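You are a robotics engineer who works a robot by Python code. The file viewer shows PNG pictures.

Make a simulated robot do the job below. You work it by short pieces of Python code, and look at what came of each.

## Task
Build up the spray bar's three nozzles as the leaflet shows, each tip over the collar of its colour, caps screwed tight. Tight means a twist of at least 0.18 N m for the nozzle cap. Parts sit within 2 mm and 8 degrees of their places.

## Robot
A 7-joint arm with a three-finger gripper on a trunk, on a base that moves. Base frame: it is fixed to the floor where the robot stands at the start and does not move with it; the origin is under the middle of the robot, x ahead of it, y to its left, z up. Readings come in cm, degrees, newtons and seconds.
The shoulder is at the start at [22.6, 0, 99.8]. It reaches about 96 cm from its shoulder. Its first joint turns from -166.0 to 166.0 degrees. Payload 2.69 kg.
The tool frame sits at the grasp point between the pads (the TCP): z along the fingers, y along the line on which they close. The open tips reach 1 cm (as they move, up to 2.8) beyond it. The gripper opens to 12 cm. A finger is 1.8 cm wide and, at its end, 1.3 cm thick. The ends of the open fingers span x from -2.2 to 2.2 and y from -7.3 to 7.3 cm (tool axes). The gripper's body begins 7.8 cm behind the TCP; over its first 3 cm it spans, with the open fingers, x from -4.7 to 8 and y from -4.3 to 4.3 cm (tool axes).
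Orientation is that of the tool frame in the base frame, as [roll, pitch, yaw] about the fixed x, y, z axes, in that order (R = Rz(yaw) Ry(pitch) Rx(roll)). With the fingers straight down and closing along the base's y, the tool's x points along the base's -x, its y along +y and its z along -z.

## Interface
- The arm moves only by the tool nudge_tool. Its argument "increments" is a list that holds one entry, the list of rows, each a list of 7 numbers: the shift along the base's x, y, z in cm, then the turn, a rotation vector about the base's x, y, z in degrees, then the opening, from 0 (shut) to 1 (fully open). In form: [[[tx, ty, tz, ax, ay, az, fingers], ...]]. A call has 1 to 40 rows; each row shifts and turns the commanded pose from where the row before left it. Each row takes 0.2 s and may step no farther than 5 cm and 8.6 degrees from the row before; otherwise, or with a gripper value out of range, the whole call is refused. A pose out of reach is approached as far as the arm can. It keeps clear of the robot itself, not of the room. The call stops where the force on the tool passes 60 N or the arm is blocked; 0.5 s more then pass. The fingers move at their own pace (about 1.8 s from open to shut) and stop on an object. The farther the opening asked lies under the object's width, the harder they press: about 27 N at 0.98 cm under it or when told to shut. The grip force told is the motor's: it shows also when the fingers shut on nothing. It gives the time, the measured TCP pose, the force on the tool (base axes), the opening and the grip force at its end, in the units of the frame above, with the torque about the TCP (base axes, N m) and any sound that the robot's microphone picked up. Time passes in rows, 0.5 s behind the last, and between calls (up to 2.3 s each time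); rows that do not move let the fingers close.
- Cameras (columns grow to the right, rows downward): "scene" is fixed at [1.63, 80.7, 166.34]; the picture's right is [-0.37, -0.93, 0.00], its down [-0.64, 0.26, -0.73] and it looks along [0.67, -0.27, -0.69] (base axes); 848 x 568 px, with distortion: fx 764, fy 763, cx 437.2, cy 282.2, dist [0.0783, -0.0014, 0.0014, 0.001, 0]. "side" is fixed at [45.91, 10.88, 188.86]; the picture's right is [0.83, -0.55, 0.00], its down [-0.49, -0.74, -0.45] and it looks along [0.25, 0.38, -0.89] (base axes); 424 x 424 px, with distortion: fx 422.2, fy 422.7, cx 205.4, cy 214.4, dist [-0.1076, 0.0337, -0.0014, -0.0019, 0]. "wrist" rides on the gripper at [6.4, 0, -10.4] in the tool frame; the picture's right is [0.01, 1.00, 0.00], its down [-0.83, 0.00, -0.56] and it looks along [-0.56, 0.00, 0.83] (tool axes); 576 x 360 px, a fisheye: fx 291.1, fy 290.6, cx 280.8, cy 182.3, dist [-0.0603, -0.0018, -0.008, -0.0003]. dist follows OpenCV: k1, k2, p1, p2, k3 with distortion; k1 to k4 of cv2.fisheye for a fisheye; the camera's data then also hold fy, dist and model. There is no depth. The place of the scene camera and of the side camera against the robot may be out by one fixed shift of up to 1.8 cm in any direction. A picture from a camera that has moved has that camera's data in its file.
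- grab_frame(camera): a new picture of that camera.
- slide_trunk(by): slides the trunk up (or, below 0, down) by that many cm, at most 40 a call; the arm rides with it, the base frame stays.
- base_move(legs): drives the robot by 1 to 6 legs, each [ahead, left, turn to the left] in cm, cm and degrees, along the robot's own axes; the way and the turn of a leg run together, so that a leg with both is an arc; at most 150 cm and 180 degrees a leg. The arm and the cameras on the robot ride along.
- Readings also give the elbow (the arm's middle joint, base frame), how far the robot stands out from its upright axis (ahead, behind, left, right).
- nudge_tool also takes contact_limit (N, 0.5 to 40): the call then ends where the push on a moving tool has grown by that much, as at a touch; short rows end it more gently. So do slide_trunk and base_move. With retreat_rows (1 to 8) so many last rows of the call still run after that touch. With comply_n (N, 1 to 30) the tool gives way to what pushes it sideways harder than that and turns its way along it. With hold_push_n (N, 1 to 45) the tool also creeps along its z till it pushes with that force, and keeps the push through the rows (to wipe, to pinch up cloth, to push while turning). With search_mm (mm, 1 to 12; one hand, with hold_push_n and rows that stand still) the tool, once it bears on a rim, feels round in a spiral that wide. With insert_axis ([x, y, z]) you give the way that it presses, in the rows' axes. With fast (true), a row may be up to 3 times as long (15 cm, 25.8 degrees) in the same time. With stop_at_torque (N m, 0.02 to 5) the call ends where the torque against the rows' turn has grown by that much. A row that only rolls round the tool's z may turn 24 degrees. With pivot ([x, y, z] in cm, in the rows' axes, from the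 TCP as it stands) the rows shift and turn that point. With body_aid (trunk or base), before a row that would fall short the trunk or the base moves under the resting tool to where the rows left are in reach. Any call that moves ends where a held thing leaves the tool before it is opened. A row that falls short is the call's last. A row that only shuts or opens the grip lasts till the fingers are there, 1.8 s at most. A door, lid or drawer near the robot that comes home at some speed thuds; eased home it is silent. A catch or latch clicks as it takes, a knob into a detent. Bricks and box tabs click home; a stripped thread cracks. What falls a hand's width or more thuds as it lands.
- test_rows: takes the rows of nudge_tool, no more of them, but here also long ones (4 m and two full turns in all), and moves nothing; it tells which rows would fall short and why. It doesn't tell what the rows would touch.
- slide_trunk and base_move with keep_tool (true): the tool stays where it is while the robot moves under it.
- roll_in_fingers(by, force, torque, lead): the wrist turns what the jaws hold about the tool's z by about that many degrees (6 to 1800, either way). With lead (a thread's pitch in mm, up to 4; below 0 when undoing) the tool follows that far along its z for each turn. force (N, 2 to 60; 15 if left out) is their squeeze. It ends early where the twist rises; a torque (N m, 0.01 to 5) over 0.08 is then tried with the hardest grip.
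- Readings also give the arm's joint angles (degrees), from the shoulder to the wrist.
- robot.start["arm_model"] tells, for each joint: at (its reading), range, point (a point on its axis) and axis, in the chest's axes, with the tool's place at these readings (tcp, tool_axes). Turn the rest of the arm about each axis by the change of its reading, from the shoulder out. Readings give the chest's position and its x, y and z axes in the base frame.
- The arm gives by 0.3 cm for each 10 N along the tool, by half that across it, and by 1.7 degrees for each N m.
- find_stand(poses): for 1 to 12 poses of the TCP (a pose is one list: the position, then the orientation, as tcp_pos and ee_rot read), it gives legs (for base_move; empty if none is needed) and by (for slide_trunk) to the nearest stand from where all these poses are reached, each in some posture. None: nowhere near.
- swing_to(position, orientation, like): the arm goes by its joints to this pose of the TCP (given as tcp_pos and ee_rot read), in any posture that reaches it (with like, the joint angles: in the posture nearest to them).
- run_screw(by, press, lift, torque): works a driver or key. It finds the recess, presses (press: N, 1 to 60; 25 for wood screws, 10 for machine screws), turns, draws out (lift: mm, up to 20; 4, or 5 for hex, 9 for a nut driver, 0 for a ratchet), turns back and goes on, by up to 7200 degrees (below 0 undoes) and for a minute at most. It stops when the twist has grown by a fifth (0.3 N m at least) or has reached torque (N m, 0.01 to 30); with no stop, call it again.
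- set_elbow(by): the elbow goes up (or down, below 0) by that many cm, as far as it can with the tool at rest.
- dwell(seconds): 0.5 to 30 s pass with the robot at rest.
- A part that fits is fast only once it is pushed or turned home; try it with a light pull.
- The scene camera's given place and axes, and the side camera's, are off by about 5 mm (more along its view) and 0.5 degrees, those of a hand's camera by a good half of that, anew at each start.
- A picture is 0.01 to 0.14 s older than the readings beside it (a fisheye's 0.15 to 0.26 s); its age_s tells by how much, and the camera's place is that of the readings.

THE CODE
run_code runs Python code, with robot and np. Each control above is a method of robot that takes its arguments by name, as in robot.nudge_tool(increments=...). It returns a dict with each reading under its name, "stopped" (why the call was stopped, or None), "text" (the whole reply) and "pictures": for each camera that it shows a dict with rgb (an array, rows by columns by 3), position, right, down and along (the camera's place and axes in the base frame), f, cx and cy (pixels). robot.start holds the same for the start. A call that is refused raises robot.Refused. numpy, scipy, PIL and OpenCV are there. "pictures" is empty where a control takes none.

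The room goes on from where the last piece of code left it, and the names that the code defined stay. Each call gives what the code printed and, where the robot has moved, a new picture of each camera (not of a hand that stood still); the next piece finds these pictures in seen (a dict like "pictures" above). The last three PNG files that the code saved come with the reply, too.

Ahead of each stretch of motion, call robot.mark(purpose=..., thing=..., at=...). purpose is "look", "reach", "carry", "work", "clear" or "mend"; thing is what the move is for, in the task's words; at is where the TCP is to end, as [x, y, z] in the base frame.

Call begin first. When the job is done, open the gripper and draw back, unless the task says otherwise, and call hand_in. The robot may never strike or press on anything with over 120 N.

Request:
begin()

```text
The code runs in /workdir/runs/start0.
time: 0.0
tcp_pos: [31.0, 38.9, 108.38]
ee_rot: [-179.9, 0.0, 179.9]
force: [0.4, 0.0, 0.1]
torque: [0.01, 0.0, 0.03]
opening: 11.99
grasp_force: 0.1
joint angles: [-19.6, 114.7, -58.8, 101.2, -57.2, 112.3, -45.6]
elbow: [51.4, 13.6, 116.55]
trunk travel left (down, up): [-57.5, 3.8]
robot x, y, heading: [0.07, -0.02, -0.1]
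stands out: [59.0, 30.6, 47.1, 30.6]
chest position: [12.54, -0.03, 99.73]
chest axes: [[1.0, 0.0, 0.0], [0.0, 1.0, 0.0], [0.0, 0.0, 1.0]]
at 0 s; pictures: scene, wrist, side
```

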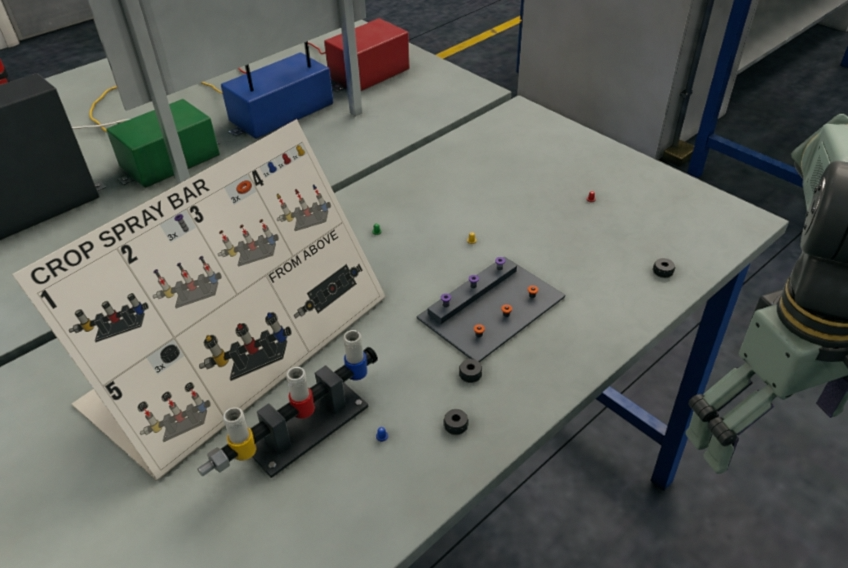

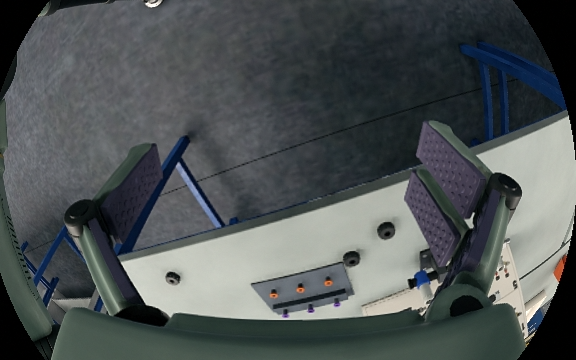

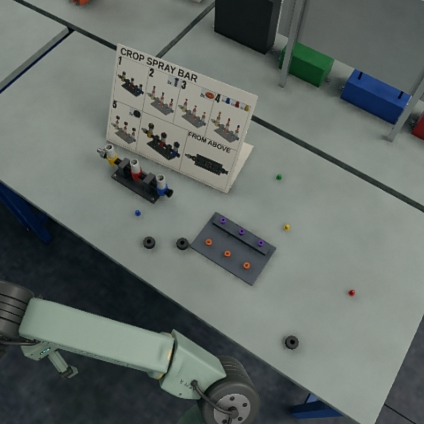

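```python
import cv2, numpy as np
from PIL import Image
print(robot.start.keys())
for k,v in robot.start.items():
    if k not in('pictures','text'): print(k,v)
for c,p in robot.start['pictures'].items():
    print(c,{k:(v if k!='rgb' else v.shape) for k,v in p.items()})
def crop(img,box,s,name):
    x0,y0,x1,y1=box
    im=Image.fromarray(img[y0:y1,x0:x1]).resize(((x1-x0)*s,(y1-y0)*s),Image.LANCZOS); im.save(name)
P=robot.start['pictures']
crop(P['scene']['rgb'],(0,110,400,490),4,'a.png')
crop(P['scene']['rgb'],(340,170,700,460),4,'b.png')
crop(P['side']['rgb'],(80,30,380,360),4,'c.png')
```

```text
dict_keys(['stopped', 'text', 'time', 'tcp_pos', 'ee_rot', 'force', 'torque', 'opening', 'grasp_force', 'joint angles', 'elbow', 'trunk travel left (down, up)', 'robot x, y, heading', 'stands out', 'chest position', 'chest axes', 'pictures', 'arm_model'])
stopped None
time 0.0
tcp_pos [31.0, 38.9, 108.38]
ee_rot [-179.9, 0.0, 179.9]
force [0.4, 0.0, 0.1]
torque [0.01, 0.0, 0.03]
opening 11.99
grasp_force 0.1
joint angles [-19.6, 114.7, -58.8, 101.2, -57.2, 112.3, -45.6]
elbow [51.4, 13.6, 116.55]
trunk travel left (down, up) [-57.5, 3.8]
robot x, y, heading [0.07, -0.02, -0.1]
stands out [59.0, 30.6, 47.1, 30.6]
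chest position [12.54, -0.03, 99.73]
chest axes [[1.0, 0.0, 0.0], [0.0, 1.0, 0.0], [0.0, 0.0, 1.0]]
arm_model {'at': [-19.62, 114.66, -58.83, 101.2, -57.18, 112.34, -45.56], 'range': [[-164.0, 164.0], [-66.0, 124.0], [-147.0, 147.0], [2.0, 147.0], [-164.0, 164.0], [-115.0, 115.0], [-172.0, 172.0]], 'point': [[10.0, 0.0, 10.0], [10.0, 0.0, 0.0], [19.25, 3.3, 4.51], [39.09, 13.57, 16.68], [34.25, 22.74, 22.83], [18.4, 38.9, 32.14], [18.39, 38.9, 25.14]], 'axis': [[0.0, 0.0, -1.0], [0.3357, -0.942, 0.0], [0.8561, 0.3051, 0.4172], [-0.1625, -0.6074, 0.7776], [-0.6477, 0.6602, 0.3804], [-0.7137, -0.7005, 0.0006], [-0.0007, -0.0002, -1.0]], 'slides': [False, False, False, False, False, False, False], 'tcp': [18.38, 38.89, 8.6], 'tool_axes': [[-1.0, -0.0005, 0.0007], [-0.0005, 1.0, -0.0002], [-0.0007, -0.0002, -1.0]]}
scene {'position': array([  1.63,  80.7 , 166.34]), 'right': array([-0.3739, -0.9275,  0.    ]), 'down': array([-0.6366,  0.2566, -0.7273]), 'along': array([ 0.6745, -0.2719, -0.6863]), 'f': 764.0, 'cx': 437.2, 'cy': 282.2, 'fy': 763.0, 'dist': array([ 0.0783, -0.0014,  0.0014,  0.001 ,  0.    ]), 'model': 'radial', 'age_s': 0.094, 'rgb': (568, 848, 3)}
wrist {'position': array([ 24.55,  38.82, 118.64]), 'right': array([-6.9e-03,  1.0e+00, -6.0e-04]), 'down': array([0.8315, 0.0061, 0.5554]), 'along': array([ 0.5554,  0.0034, -0.8315]), 'f': 291.1, 'cx': 280.8, 'cy': 182.3, 'fy': 290.6, 'dist': array([-0.0603, -0.0018, -0.008 , -0.0003]), 'model': 'fisheye', 'age_s': 0.15, 'rgb': (360, 576, 3)}
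side {'position': array([ 45.91,  10.88, 188.86]), 'right': array([ 0.8327, -0.5537,  0.    ]), 'down': array([-0.4934, -0.7421, -0.4537]), 'along': array([ 0.2512,  0.3778, -0.8912]), 'f': 422.2, 'cx': 205.4, 'cy': 214.4, 'fy': 422.7, 'dist': array([-0.1076,  0.0337, -0.0014, -0.0019,  0.    ]), 'model': 'radial', 'age_s': 0.083, 'rgb': (424, 424, 3)}
at 0 s; pictures: a.png, b.png, c.png
```

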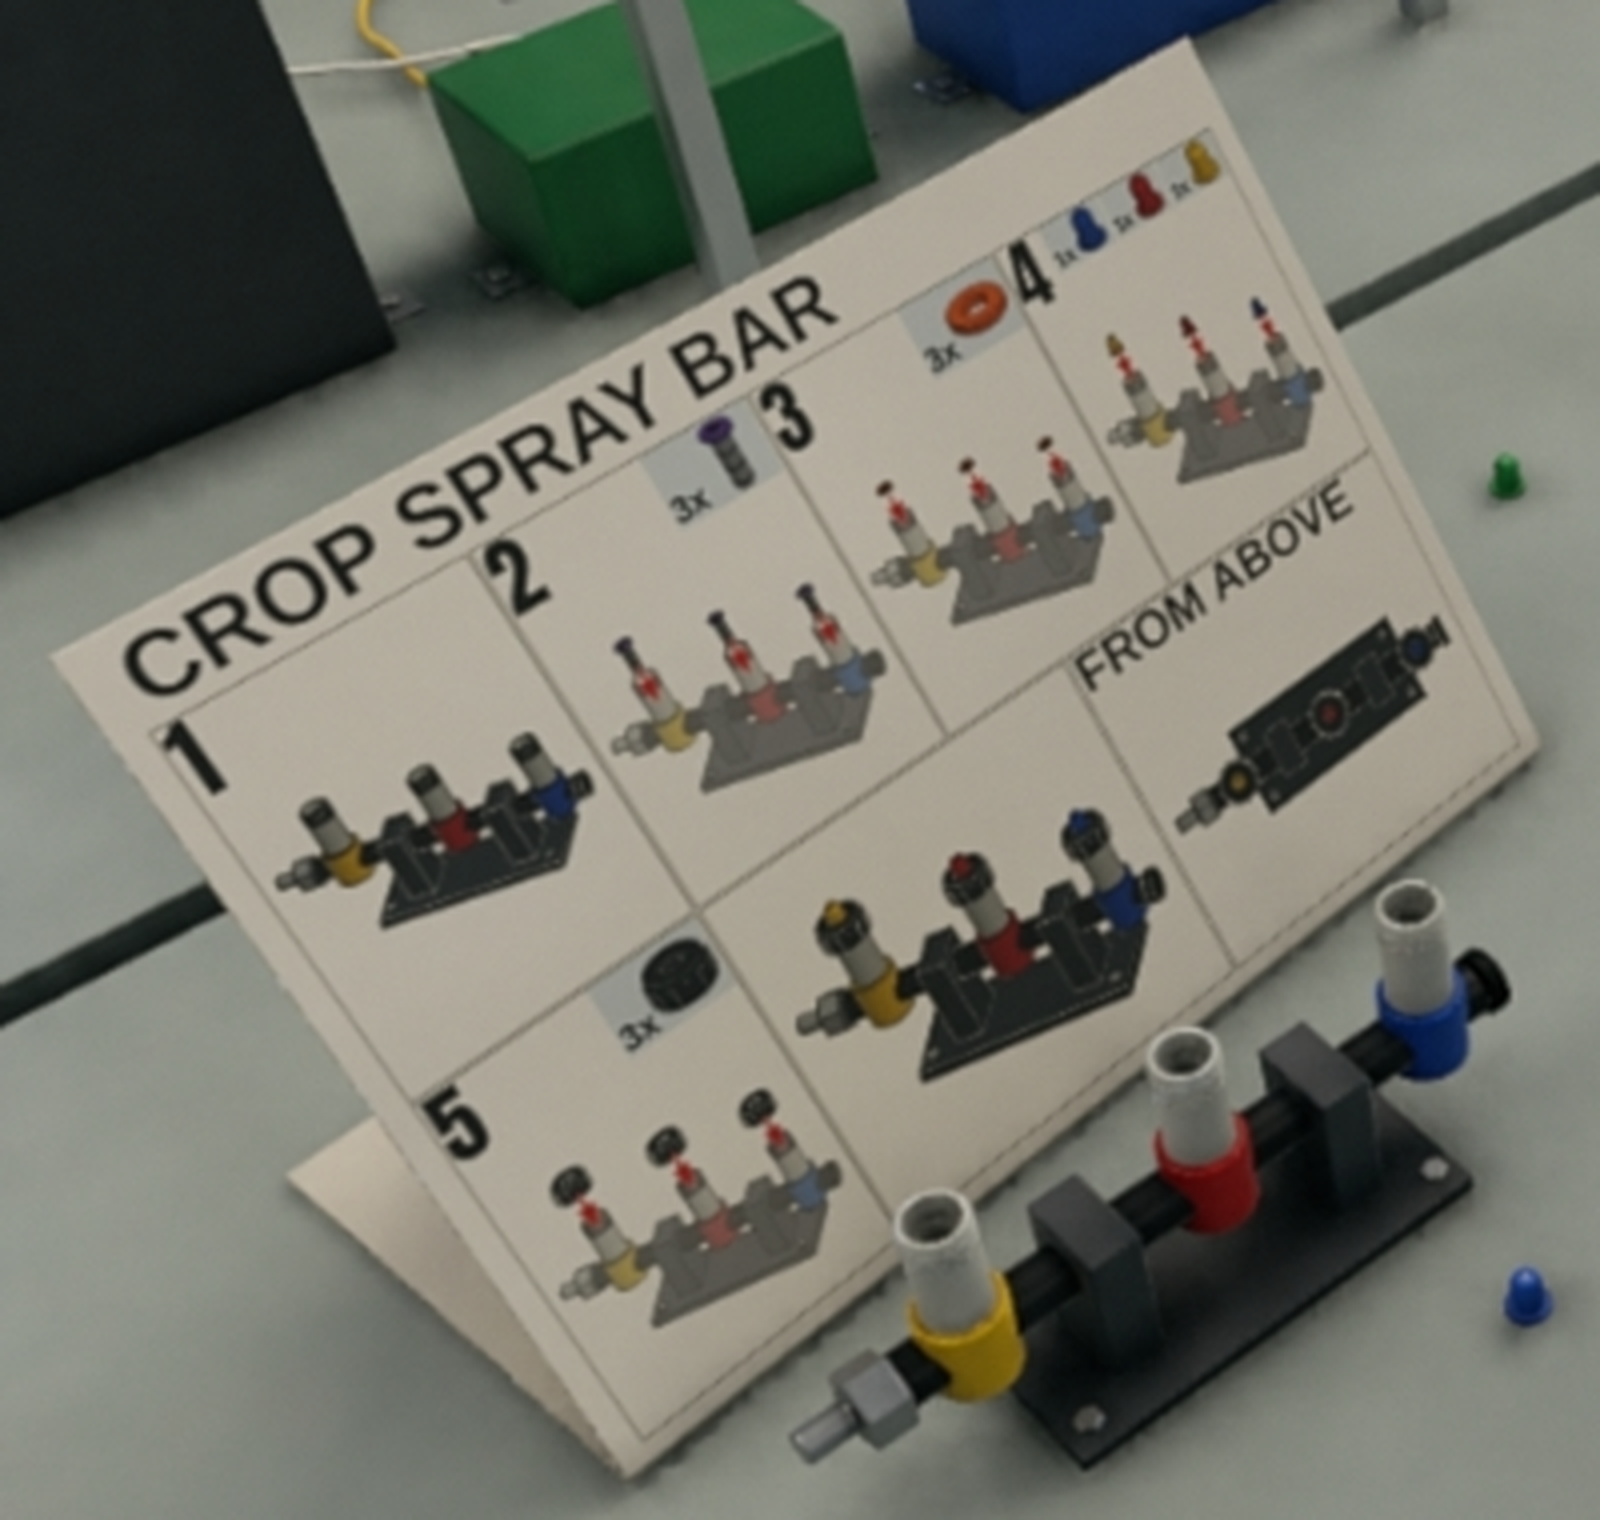

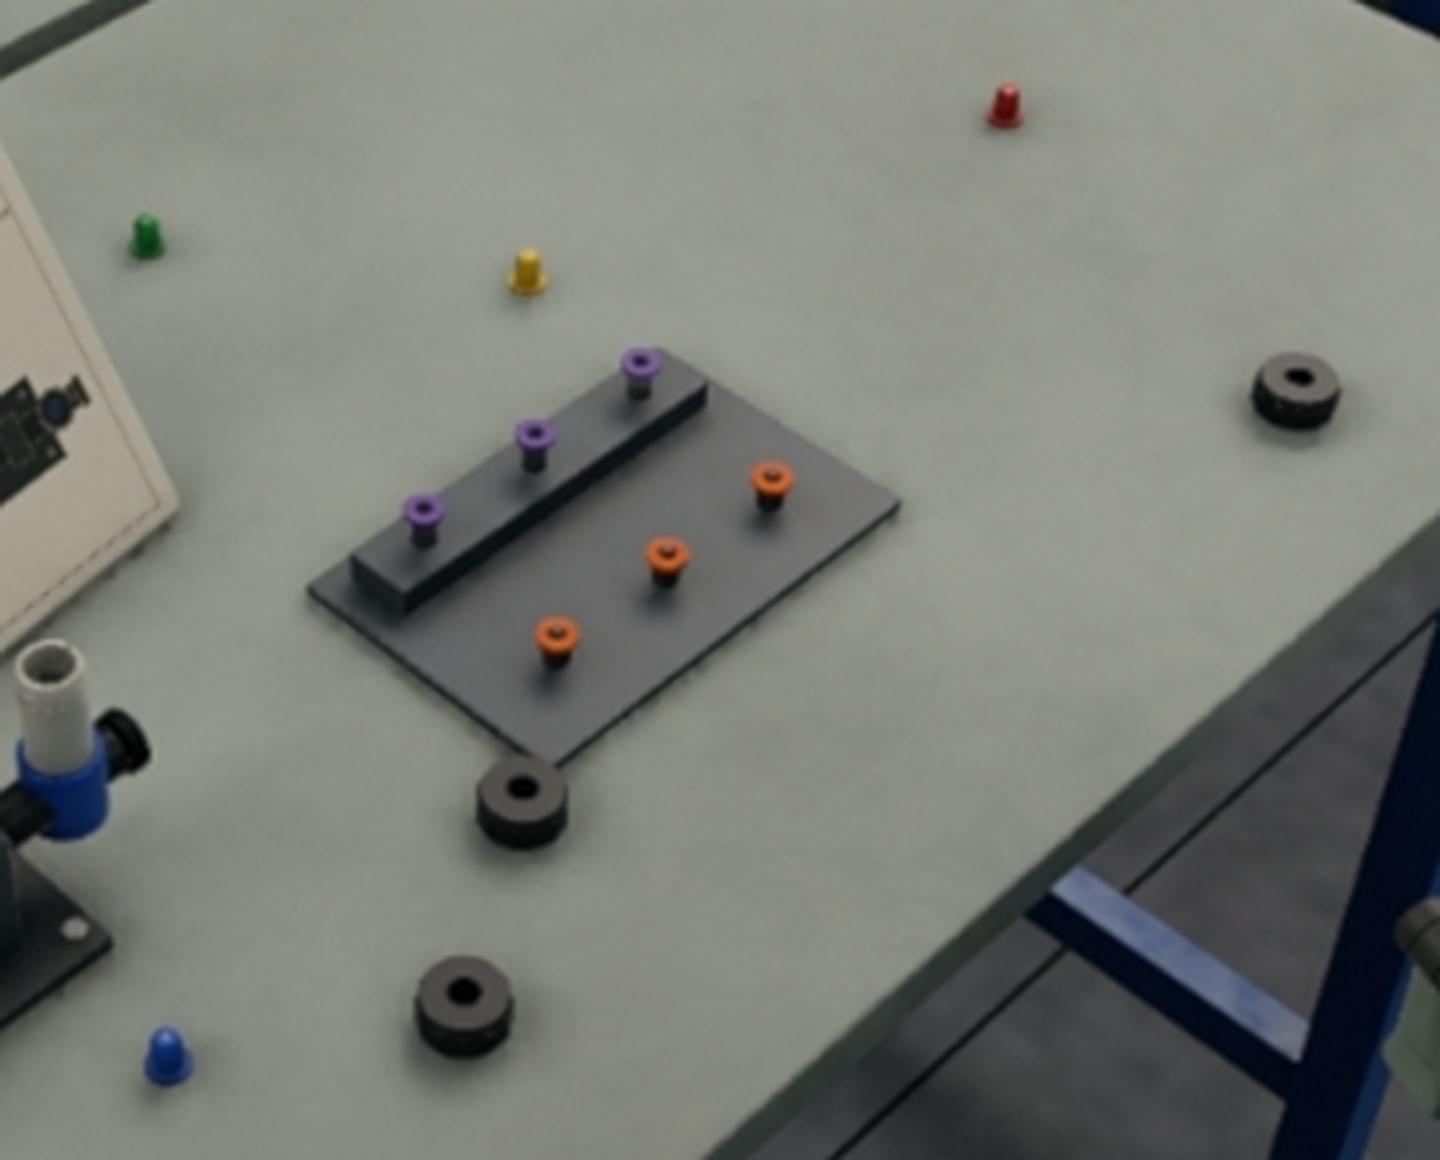

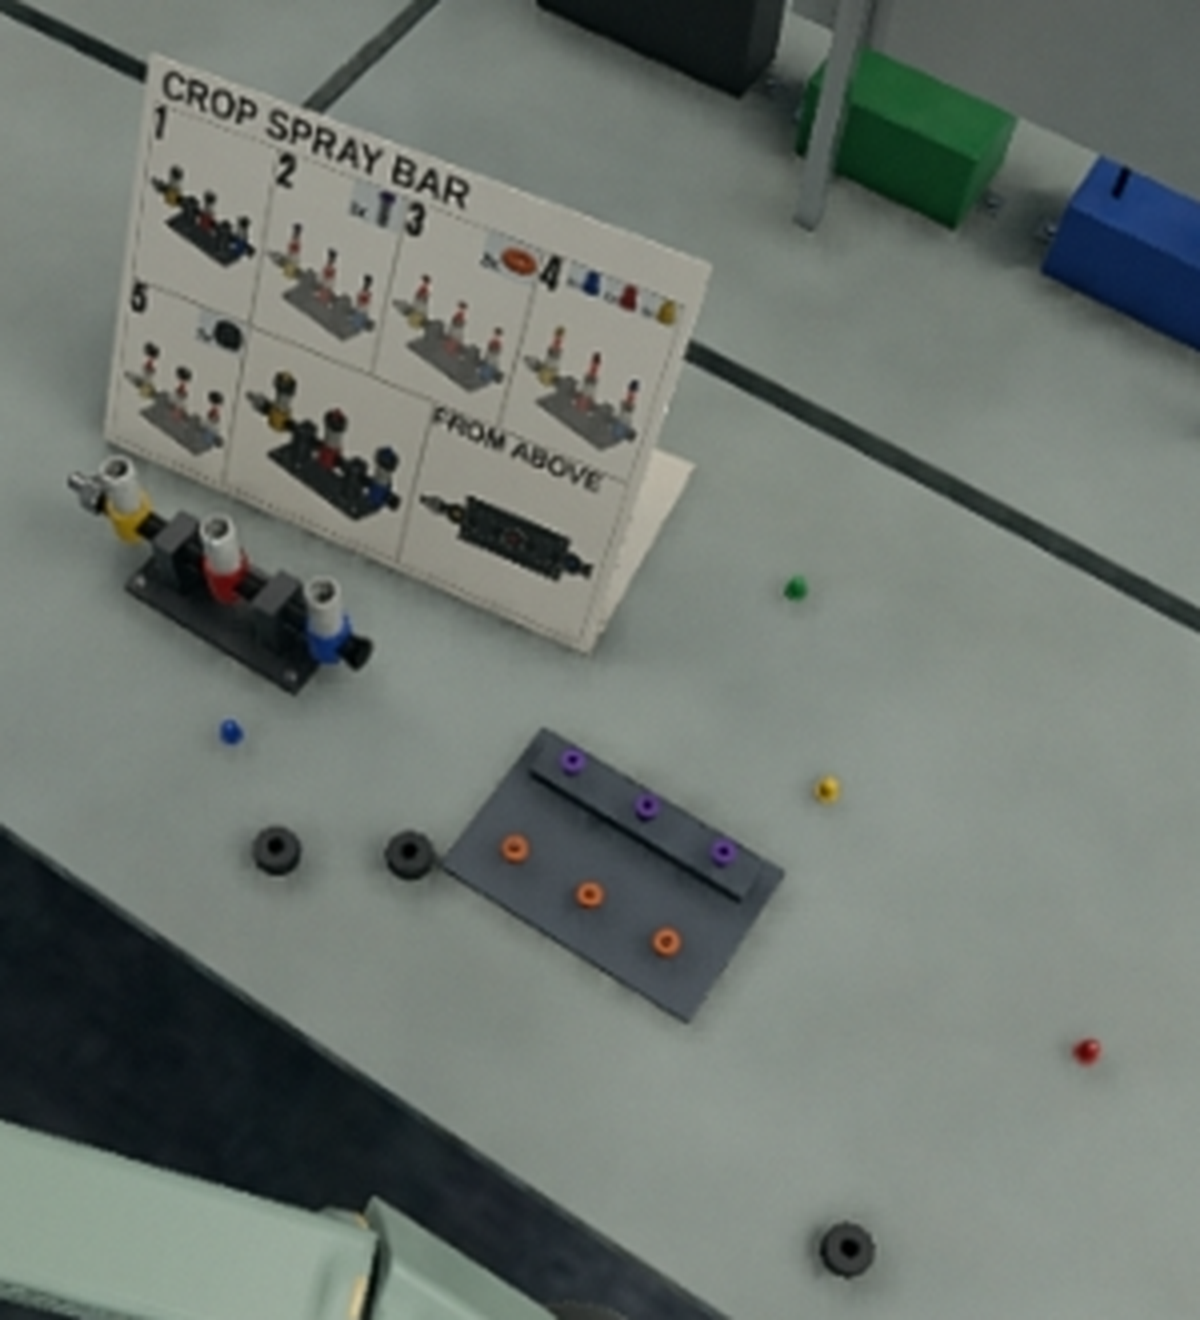

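```python
from scipy.spatial.transform import Rotation as Rot
from scipy.optimize import least_squares
def K(p): return np.array([[p['f'],0,p['cx']],[0,p['fy'],p['cy']],[0,0,1.]])
def CR(p):
    M=np.array([p['right'],p['down'],p['along']],float)
    u,s,vt=np.linalg.svd(M); return u@vt
def proj(p,X):
    X=np.atleast_2d(np.array(X,float)); c=(X-p['position'])@CR(p).T
    if p['model']=='fisheye':
        uv,_=cv2.fisheye.projectPoints(c[None].astype(float),np.zeros(3),np.zeros(3),K(p),np.array(p['dist'],float))
    else:
        uv,_=cv2.projectPoints(c,np.zeros(3),np.zeros(3),K(p),np.array(p['dist'],float))
    return uv.reshape(-1,2)
def ray(p,uv):
    uv=np.array(uv,float).reshape(-1,1,2)
    if p['model']=='fisheye': n=cv2.fisheye.undistortPoints(uv,K(p),np.array(p['dist'],float))
    else: n=cv2.undistortPointsIter(uv,K(p),np.array(p['dist'],float),None,None,(3,50,1e-9))
    n=n.reshape(-1,2); d=np.c_[n,np.ones(len(n))]@CR(p)
    return d/np.linalg.norm(d,axis=1)[:,None]
def onz(p,uv,z):
    d=ray(p,uv); t=(z-p['position'][2])/d[:,2]; return p['position']+d*t[:,None]
def tri(obs):
    A=np.zeros((3,3));b=np.zeros(3)
    for p,uv in obs:
        d=ray(p,uv)[0]; M=np.eye(3)-np.outer(d,d); A+=M; b+=M@p['position']
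    X=np.linalg.solve(A,b)
    return X,[np.round(proj(p,X)[0]-uv,1) for p,uv in obs]
def avg(cam,n=8):
    fs=[]
    for i in range(n):
        r=robot.grab_frame(camera=cam); p=r['pictures'][cam]; fs.append(p['rgb'].astype(float))
    q=dict(p); q['rgb']=np.clip(np.mean(fs,0)+.5,0,255).astype(np.uint8); return q
def zoom(img,box,s,name=None,grid=10,marks=None):
    x0,y0,x1,y1=box
    im=cv2.resize(img[y0:y1,x0:x1],None,fx=s,fy=s,interpolation=cv2.INTER_CUBIC).copy()
    if grid:
        for x in range((x0//grid+1)*grid,x1,grid):
            X=int((x-x0+.5)*s); cv2.line(im,(X,0),(X,8),(255,255,0),1); cv2.putText(im,str(x),(X-12,20),0,.35,(255,255,0),1)
        for y in range((y0//grid+1)*grid,y1,grid):
            Y=int((y-y0+.5)*s); cv2.line(im,(0,Y),(8,Y),(255,255,0),1); cv2.putText(im,str(y),(10,Y+4),0,.35,(255,255,0),1)
    if marks is not None:
        for u,v in marks: cv2.circle(im,(int((u-x0+.5)*s),int((v-y0+.5)*s)),1,(0,255,255),-1)
    if name: Image.fromarray(im).save(name)
    return im
S0=avg('scene'); D0=avg('side'); W0=avg('wrist')
r=robot.grab_frame(camera='wrist'); print({k:v for k,v in r.items() if k!='pictures'})
zoom(S0['rgb'],(180,310,400,490),7,'a.png')
zoom(S0['rgb'],(410,220,580,390),8,'b.png')
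zoom(D0['rgb'],(90,135,290,295),7,'c.png')
```

```text
{'stopped': None, 'text': 'taken', 'taken': ''}
at 0 s; pictures: a.png, b.png, c.png
```

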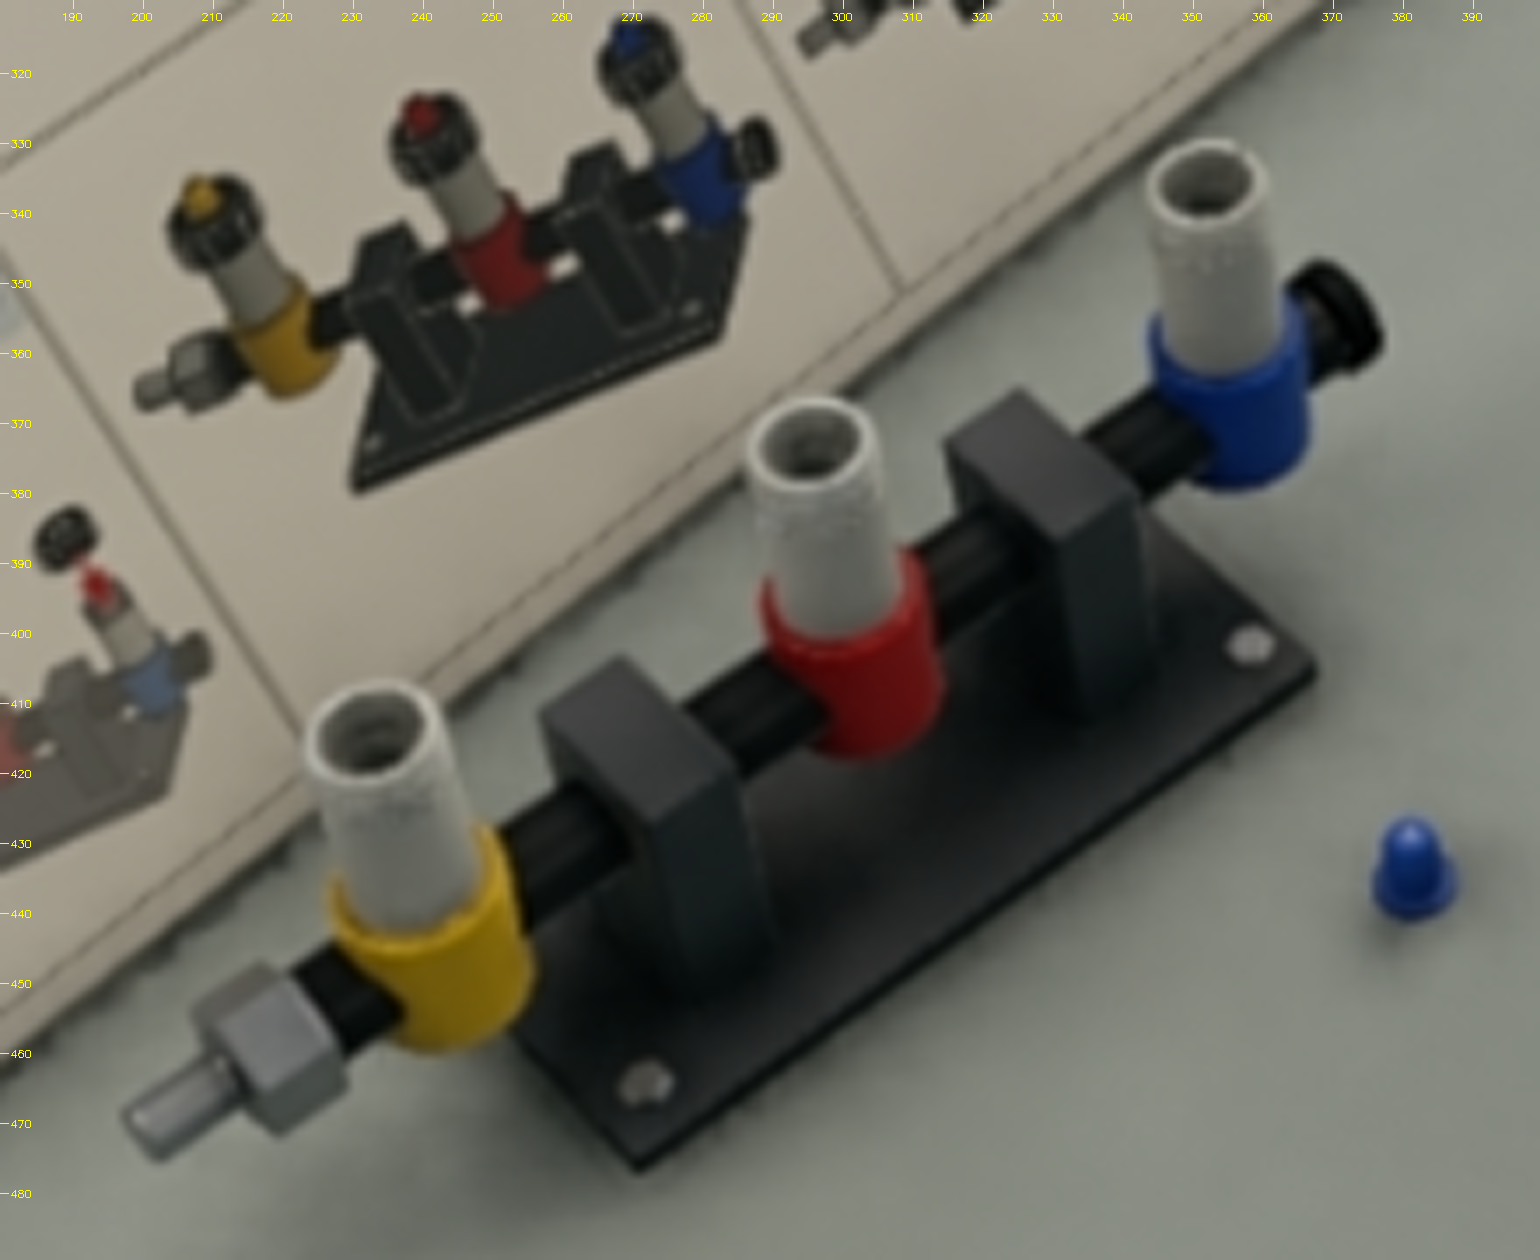

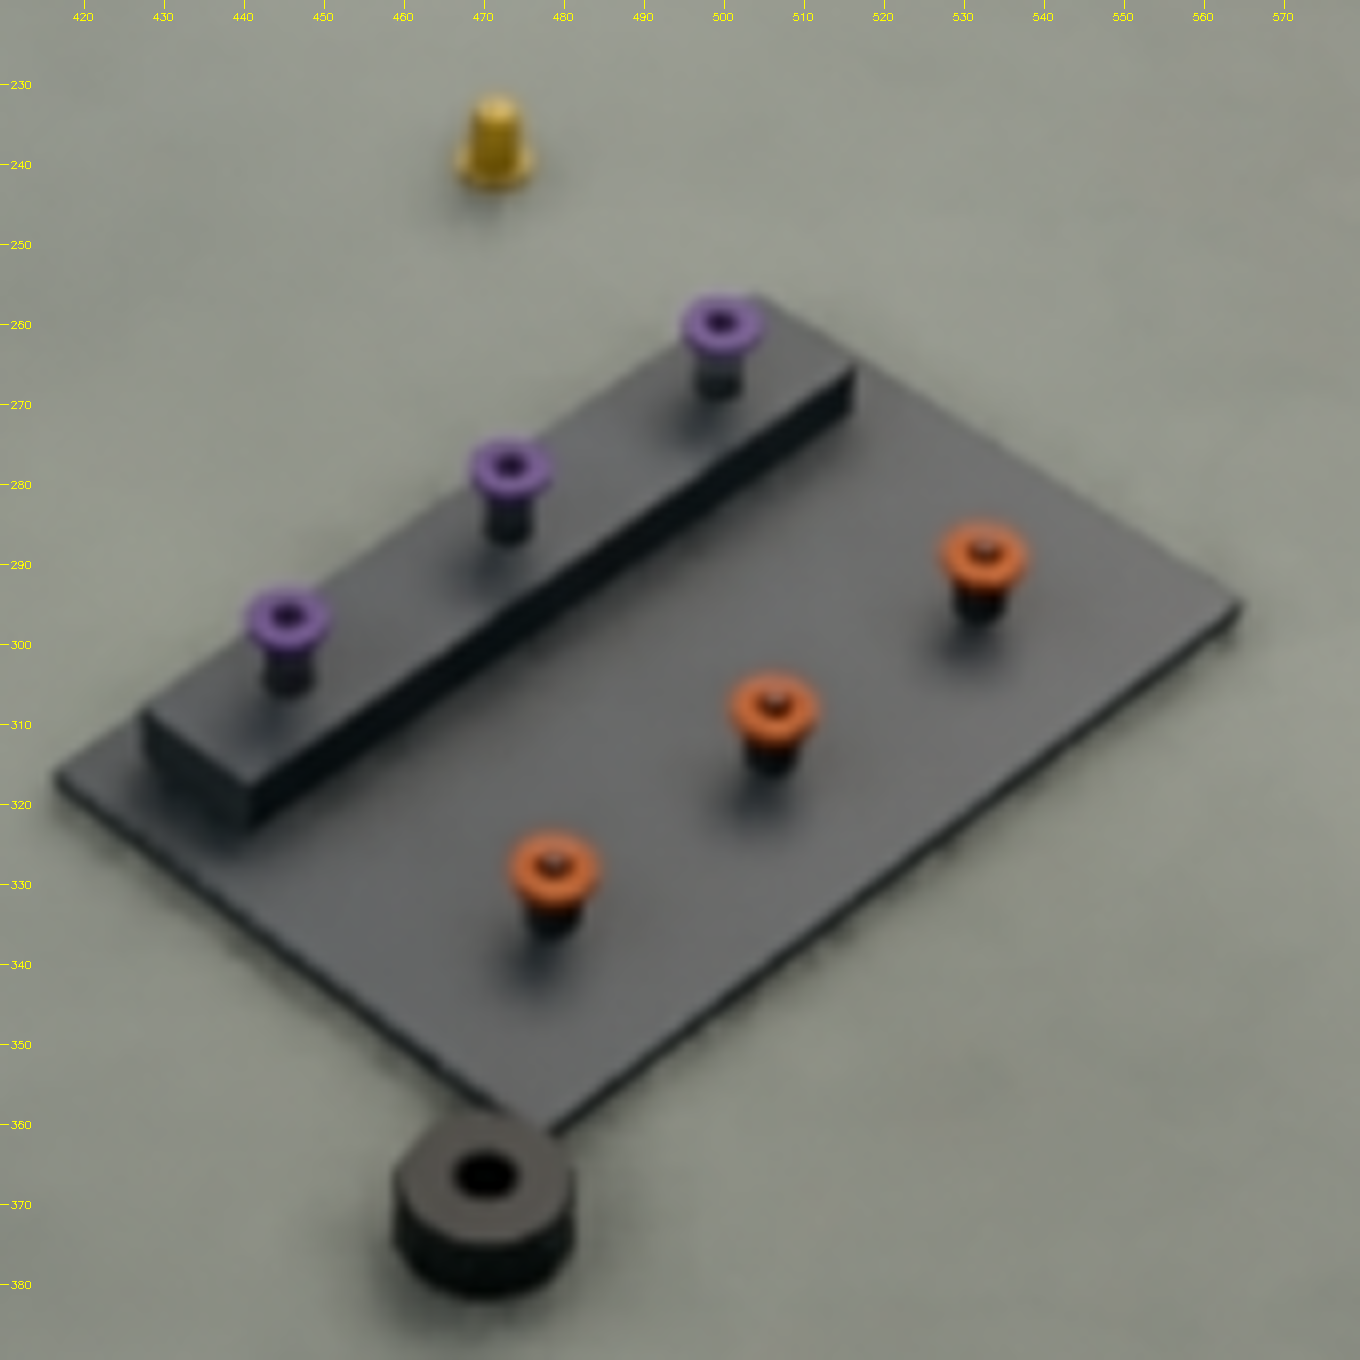

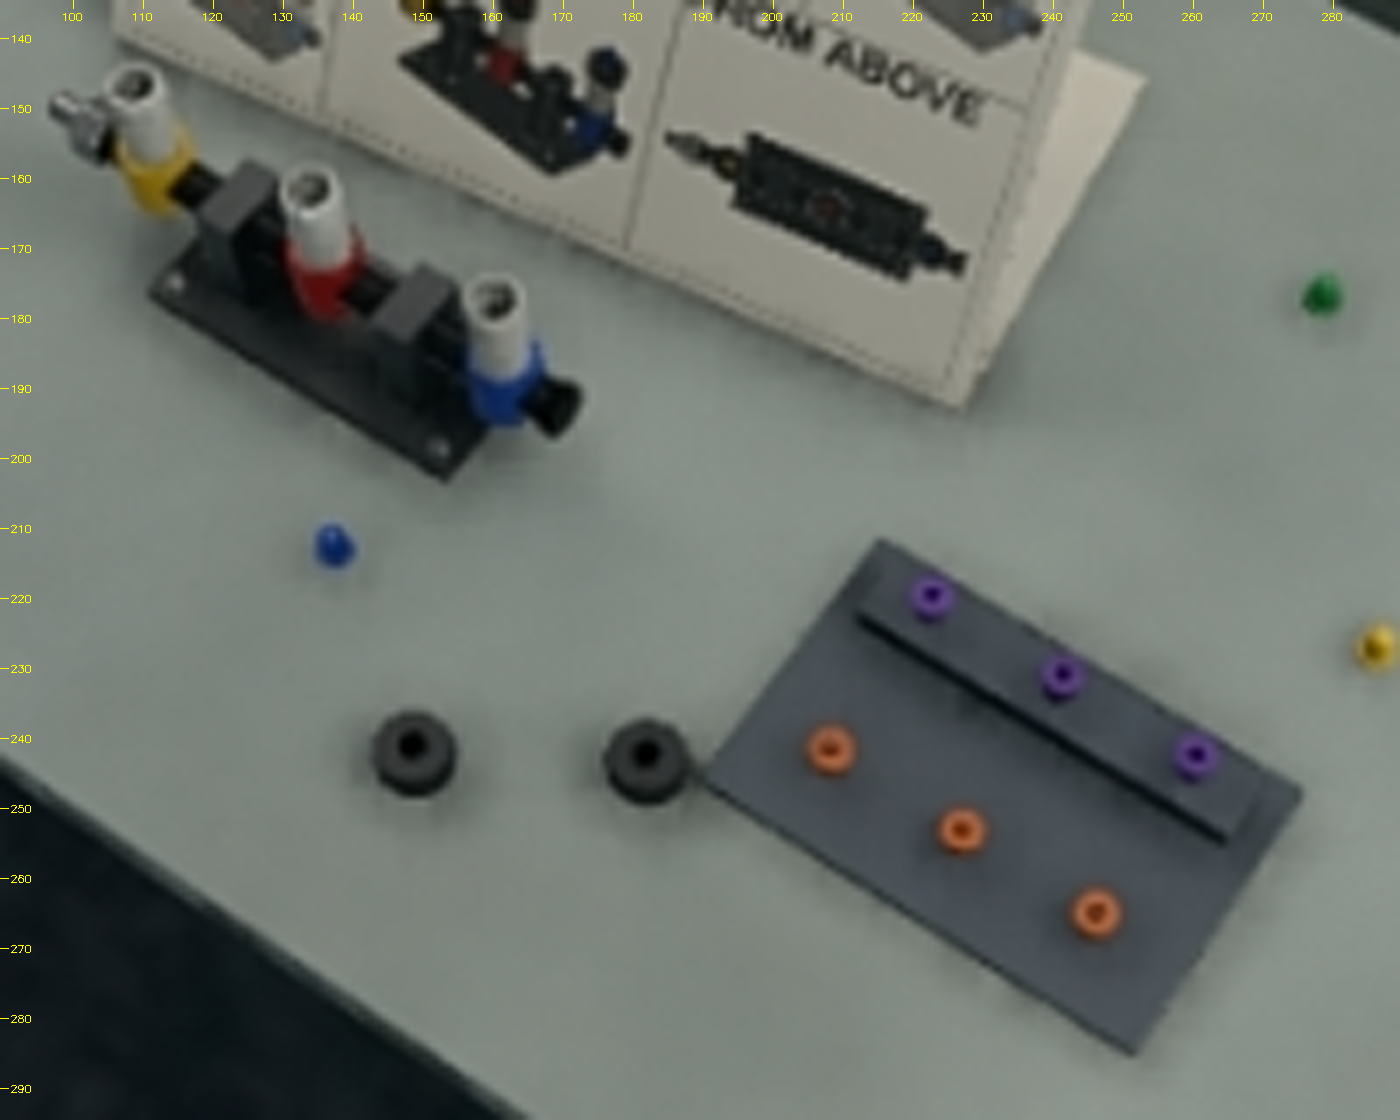

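```python
def zs(x,y,box,s): return (box[0]+x/s-.5, box[1]+y/s-.5)
A=lambda x,y: zs(x,y,(180,310),7); B=lambda x,y: zs(x,y,(410,220),8); C=lambda x,y: zs(x,y,(90,135),7)
obs={
'nY':(A(373,733),C(135,85)),'nR':(A(812,443),C(307,188)),'nB':(A(1207,181),C(492,298)),
's1':(B(288,617),C(932,595)),'s2':(B(511,466),C(1063,675)),'s3':(B(722,323),C(1196,755)),
'g1':(B(554,868),C(831,749)),'g2':(B(774,707),C(962,830)),'g3':(B(984,554),C(1096,913)),
'c2':(B(486,1176),C(646,754)),
'c1':((455.5,417.3),C(412,746)),'c3':((664.3,263.8),(291.9,341.5)),
'tB':(A(1413,865),C(335,546)),'tY':(B(496,145),C(1376,648)),'tR':((591,196),(351.3,292.3)),'tG':((376.2,228.5),C(1323,296)),
'tray1':(B(55,775),C(880,540)),'tray2':(B(1243,602),C(1135,1052)),
'plate1':(A(640,1165),C(150,292)),'plate2':(A(1317,668),C(447,478)),
'leafBR':((384.5,297),C(962,408)),'leafTR':((297,119),(257.3,96)),'leafTL':((13,273.5),(117.5,42.8)),'leafBL':((156.5,479),(105.5,140)),
}
T={}
for k,(a,b) in obs.items():
    X,e=tri([(S0,a),(D0,b)]); T[k]=X; print(k,X.round(2),e, proj(W0,X).round(1))
zoom(W0['rgb'],(150,200,530,330),4,'a.png',marks=[proj(W0,X)[0] for X in T.values()])
zoom(S0['rgb'],(130,130,340,290),7,'b.png',grid=0)
zoom(D0['rgb'],(110,60,260,180),9,'c.png',grid=0)
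```

```text
nY [61.56 82.71 94.04] [array([-4.3, -3.5]), array([-0.5,  2.3])] [[500.  269.5]]
nR [64.78 74.49 94.22] [array([-4.3, -3.5]), array([-0.6,  2.4])] [[466.3 287.4]]
nB [68.15 66.27 94.22] [array([-4.1, -3.4]), array([-0.6,  2.5])] [[426.2 304.5]]
s1 [76.98 49.62 87.1 ] [array([-3.9, -3.1]), array([-0.8,  2.7])] [[331.  307.5]]
s2 [79.19 44.11 87.1 ] [array([-3.8, -3. ]), array([-0.8,  2.7])] [[304.  313.6]]
s3 [81.38 38.65 87.15] [array([-3.9, -2.9]), array([-0.8,  2.8])] [[278.3 318.7]]
g1 [70.58 47.02 85.54] [array([-4., -3.]), array([-0.8,  2.6])] [[321.6 285.1]]
g2 [72.81 41.55 85.56] [array([-4., -3.]), array([-0.9,  2.7])] [[293. 292.]]
g3 [75.02 36.07 85.6 ] [array([-4.1, -2.9]), array([-0.9,  2.8])] [[265.7 297.9]]
c2 [64.73 50.93 85.06] [array([-4.2, -3.1]), array([-0.8,  2.6])] [[345.9 263.6]]
c1 [57.49 56.19 85.06] [array([-4.2, -3.1]), array([-0.8,  2.4])] [[382.1 234.4]]
c3 [72.81 14.   85.12] [array([-4.6, -2.7]), array([-1.1,  3.2])] [[162.5 282.7]]
tB [59.41 65.78 84.14] [array([-4. , -3.1]), array([-0.7,  2.3])] [[424.2 235.8]]
tY [91.   39.12 84.36] [array([-3.5, -2.8]), array([-0.7,  2.7])] [[280.2 327. ]]
tR [93.45 15.03 84.5 ] [array([-3.8, -2.7]), array([-0.9,  3.1])] [[189.7 325.5]]
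tG [99.36 53.07 84.27] [array([-3.3, -2.9]), array([-0.6,  2.5])] [[330.4 337.9]]
tray1 [77.67 54.03 83.91] [array([-3.7, -3. ]), array([-0.7,  2.5])] [[348.6 296. ]]
tray2 [73.42 31.23 84.04] [array([-4.5, -3.1]), array([-1. ,  3.1])] [[242.1 286.9]]
plate1 [58.75 80.45 84.04] [array([-4.9, -3.9]), array([-0.7,  2.6])] [[479.8 227.7]]
plate2 [64.68 66.02 83.89] [array([-4.4, -3.5]), array([-0.7,  2.6])] [[416.3 253.8]]
leafBR [83.79 57.13 83.73] [array([-4.4, -3.6]), array([-0.8,  3. ])] [[356.2 308.2]]
leafTR [ 96.63  64.13 109.54] [array([-3.6, -3.7]), array([-0.4,  2.8])] [[382.8 408.2]]
leafTL [ 76.86 100.46 109.48] [array([-5.6, -4.5]), array([-0.1,  2.7])] [[527.  337.8]]
leafBL [63.63 93.3  83.91] [array([-3.9, -3.1]), array([-0.4,  1.9])] [[505.5 238.3]]
at 0 s; pictures: a.png, b.png, c.png
```

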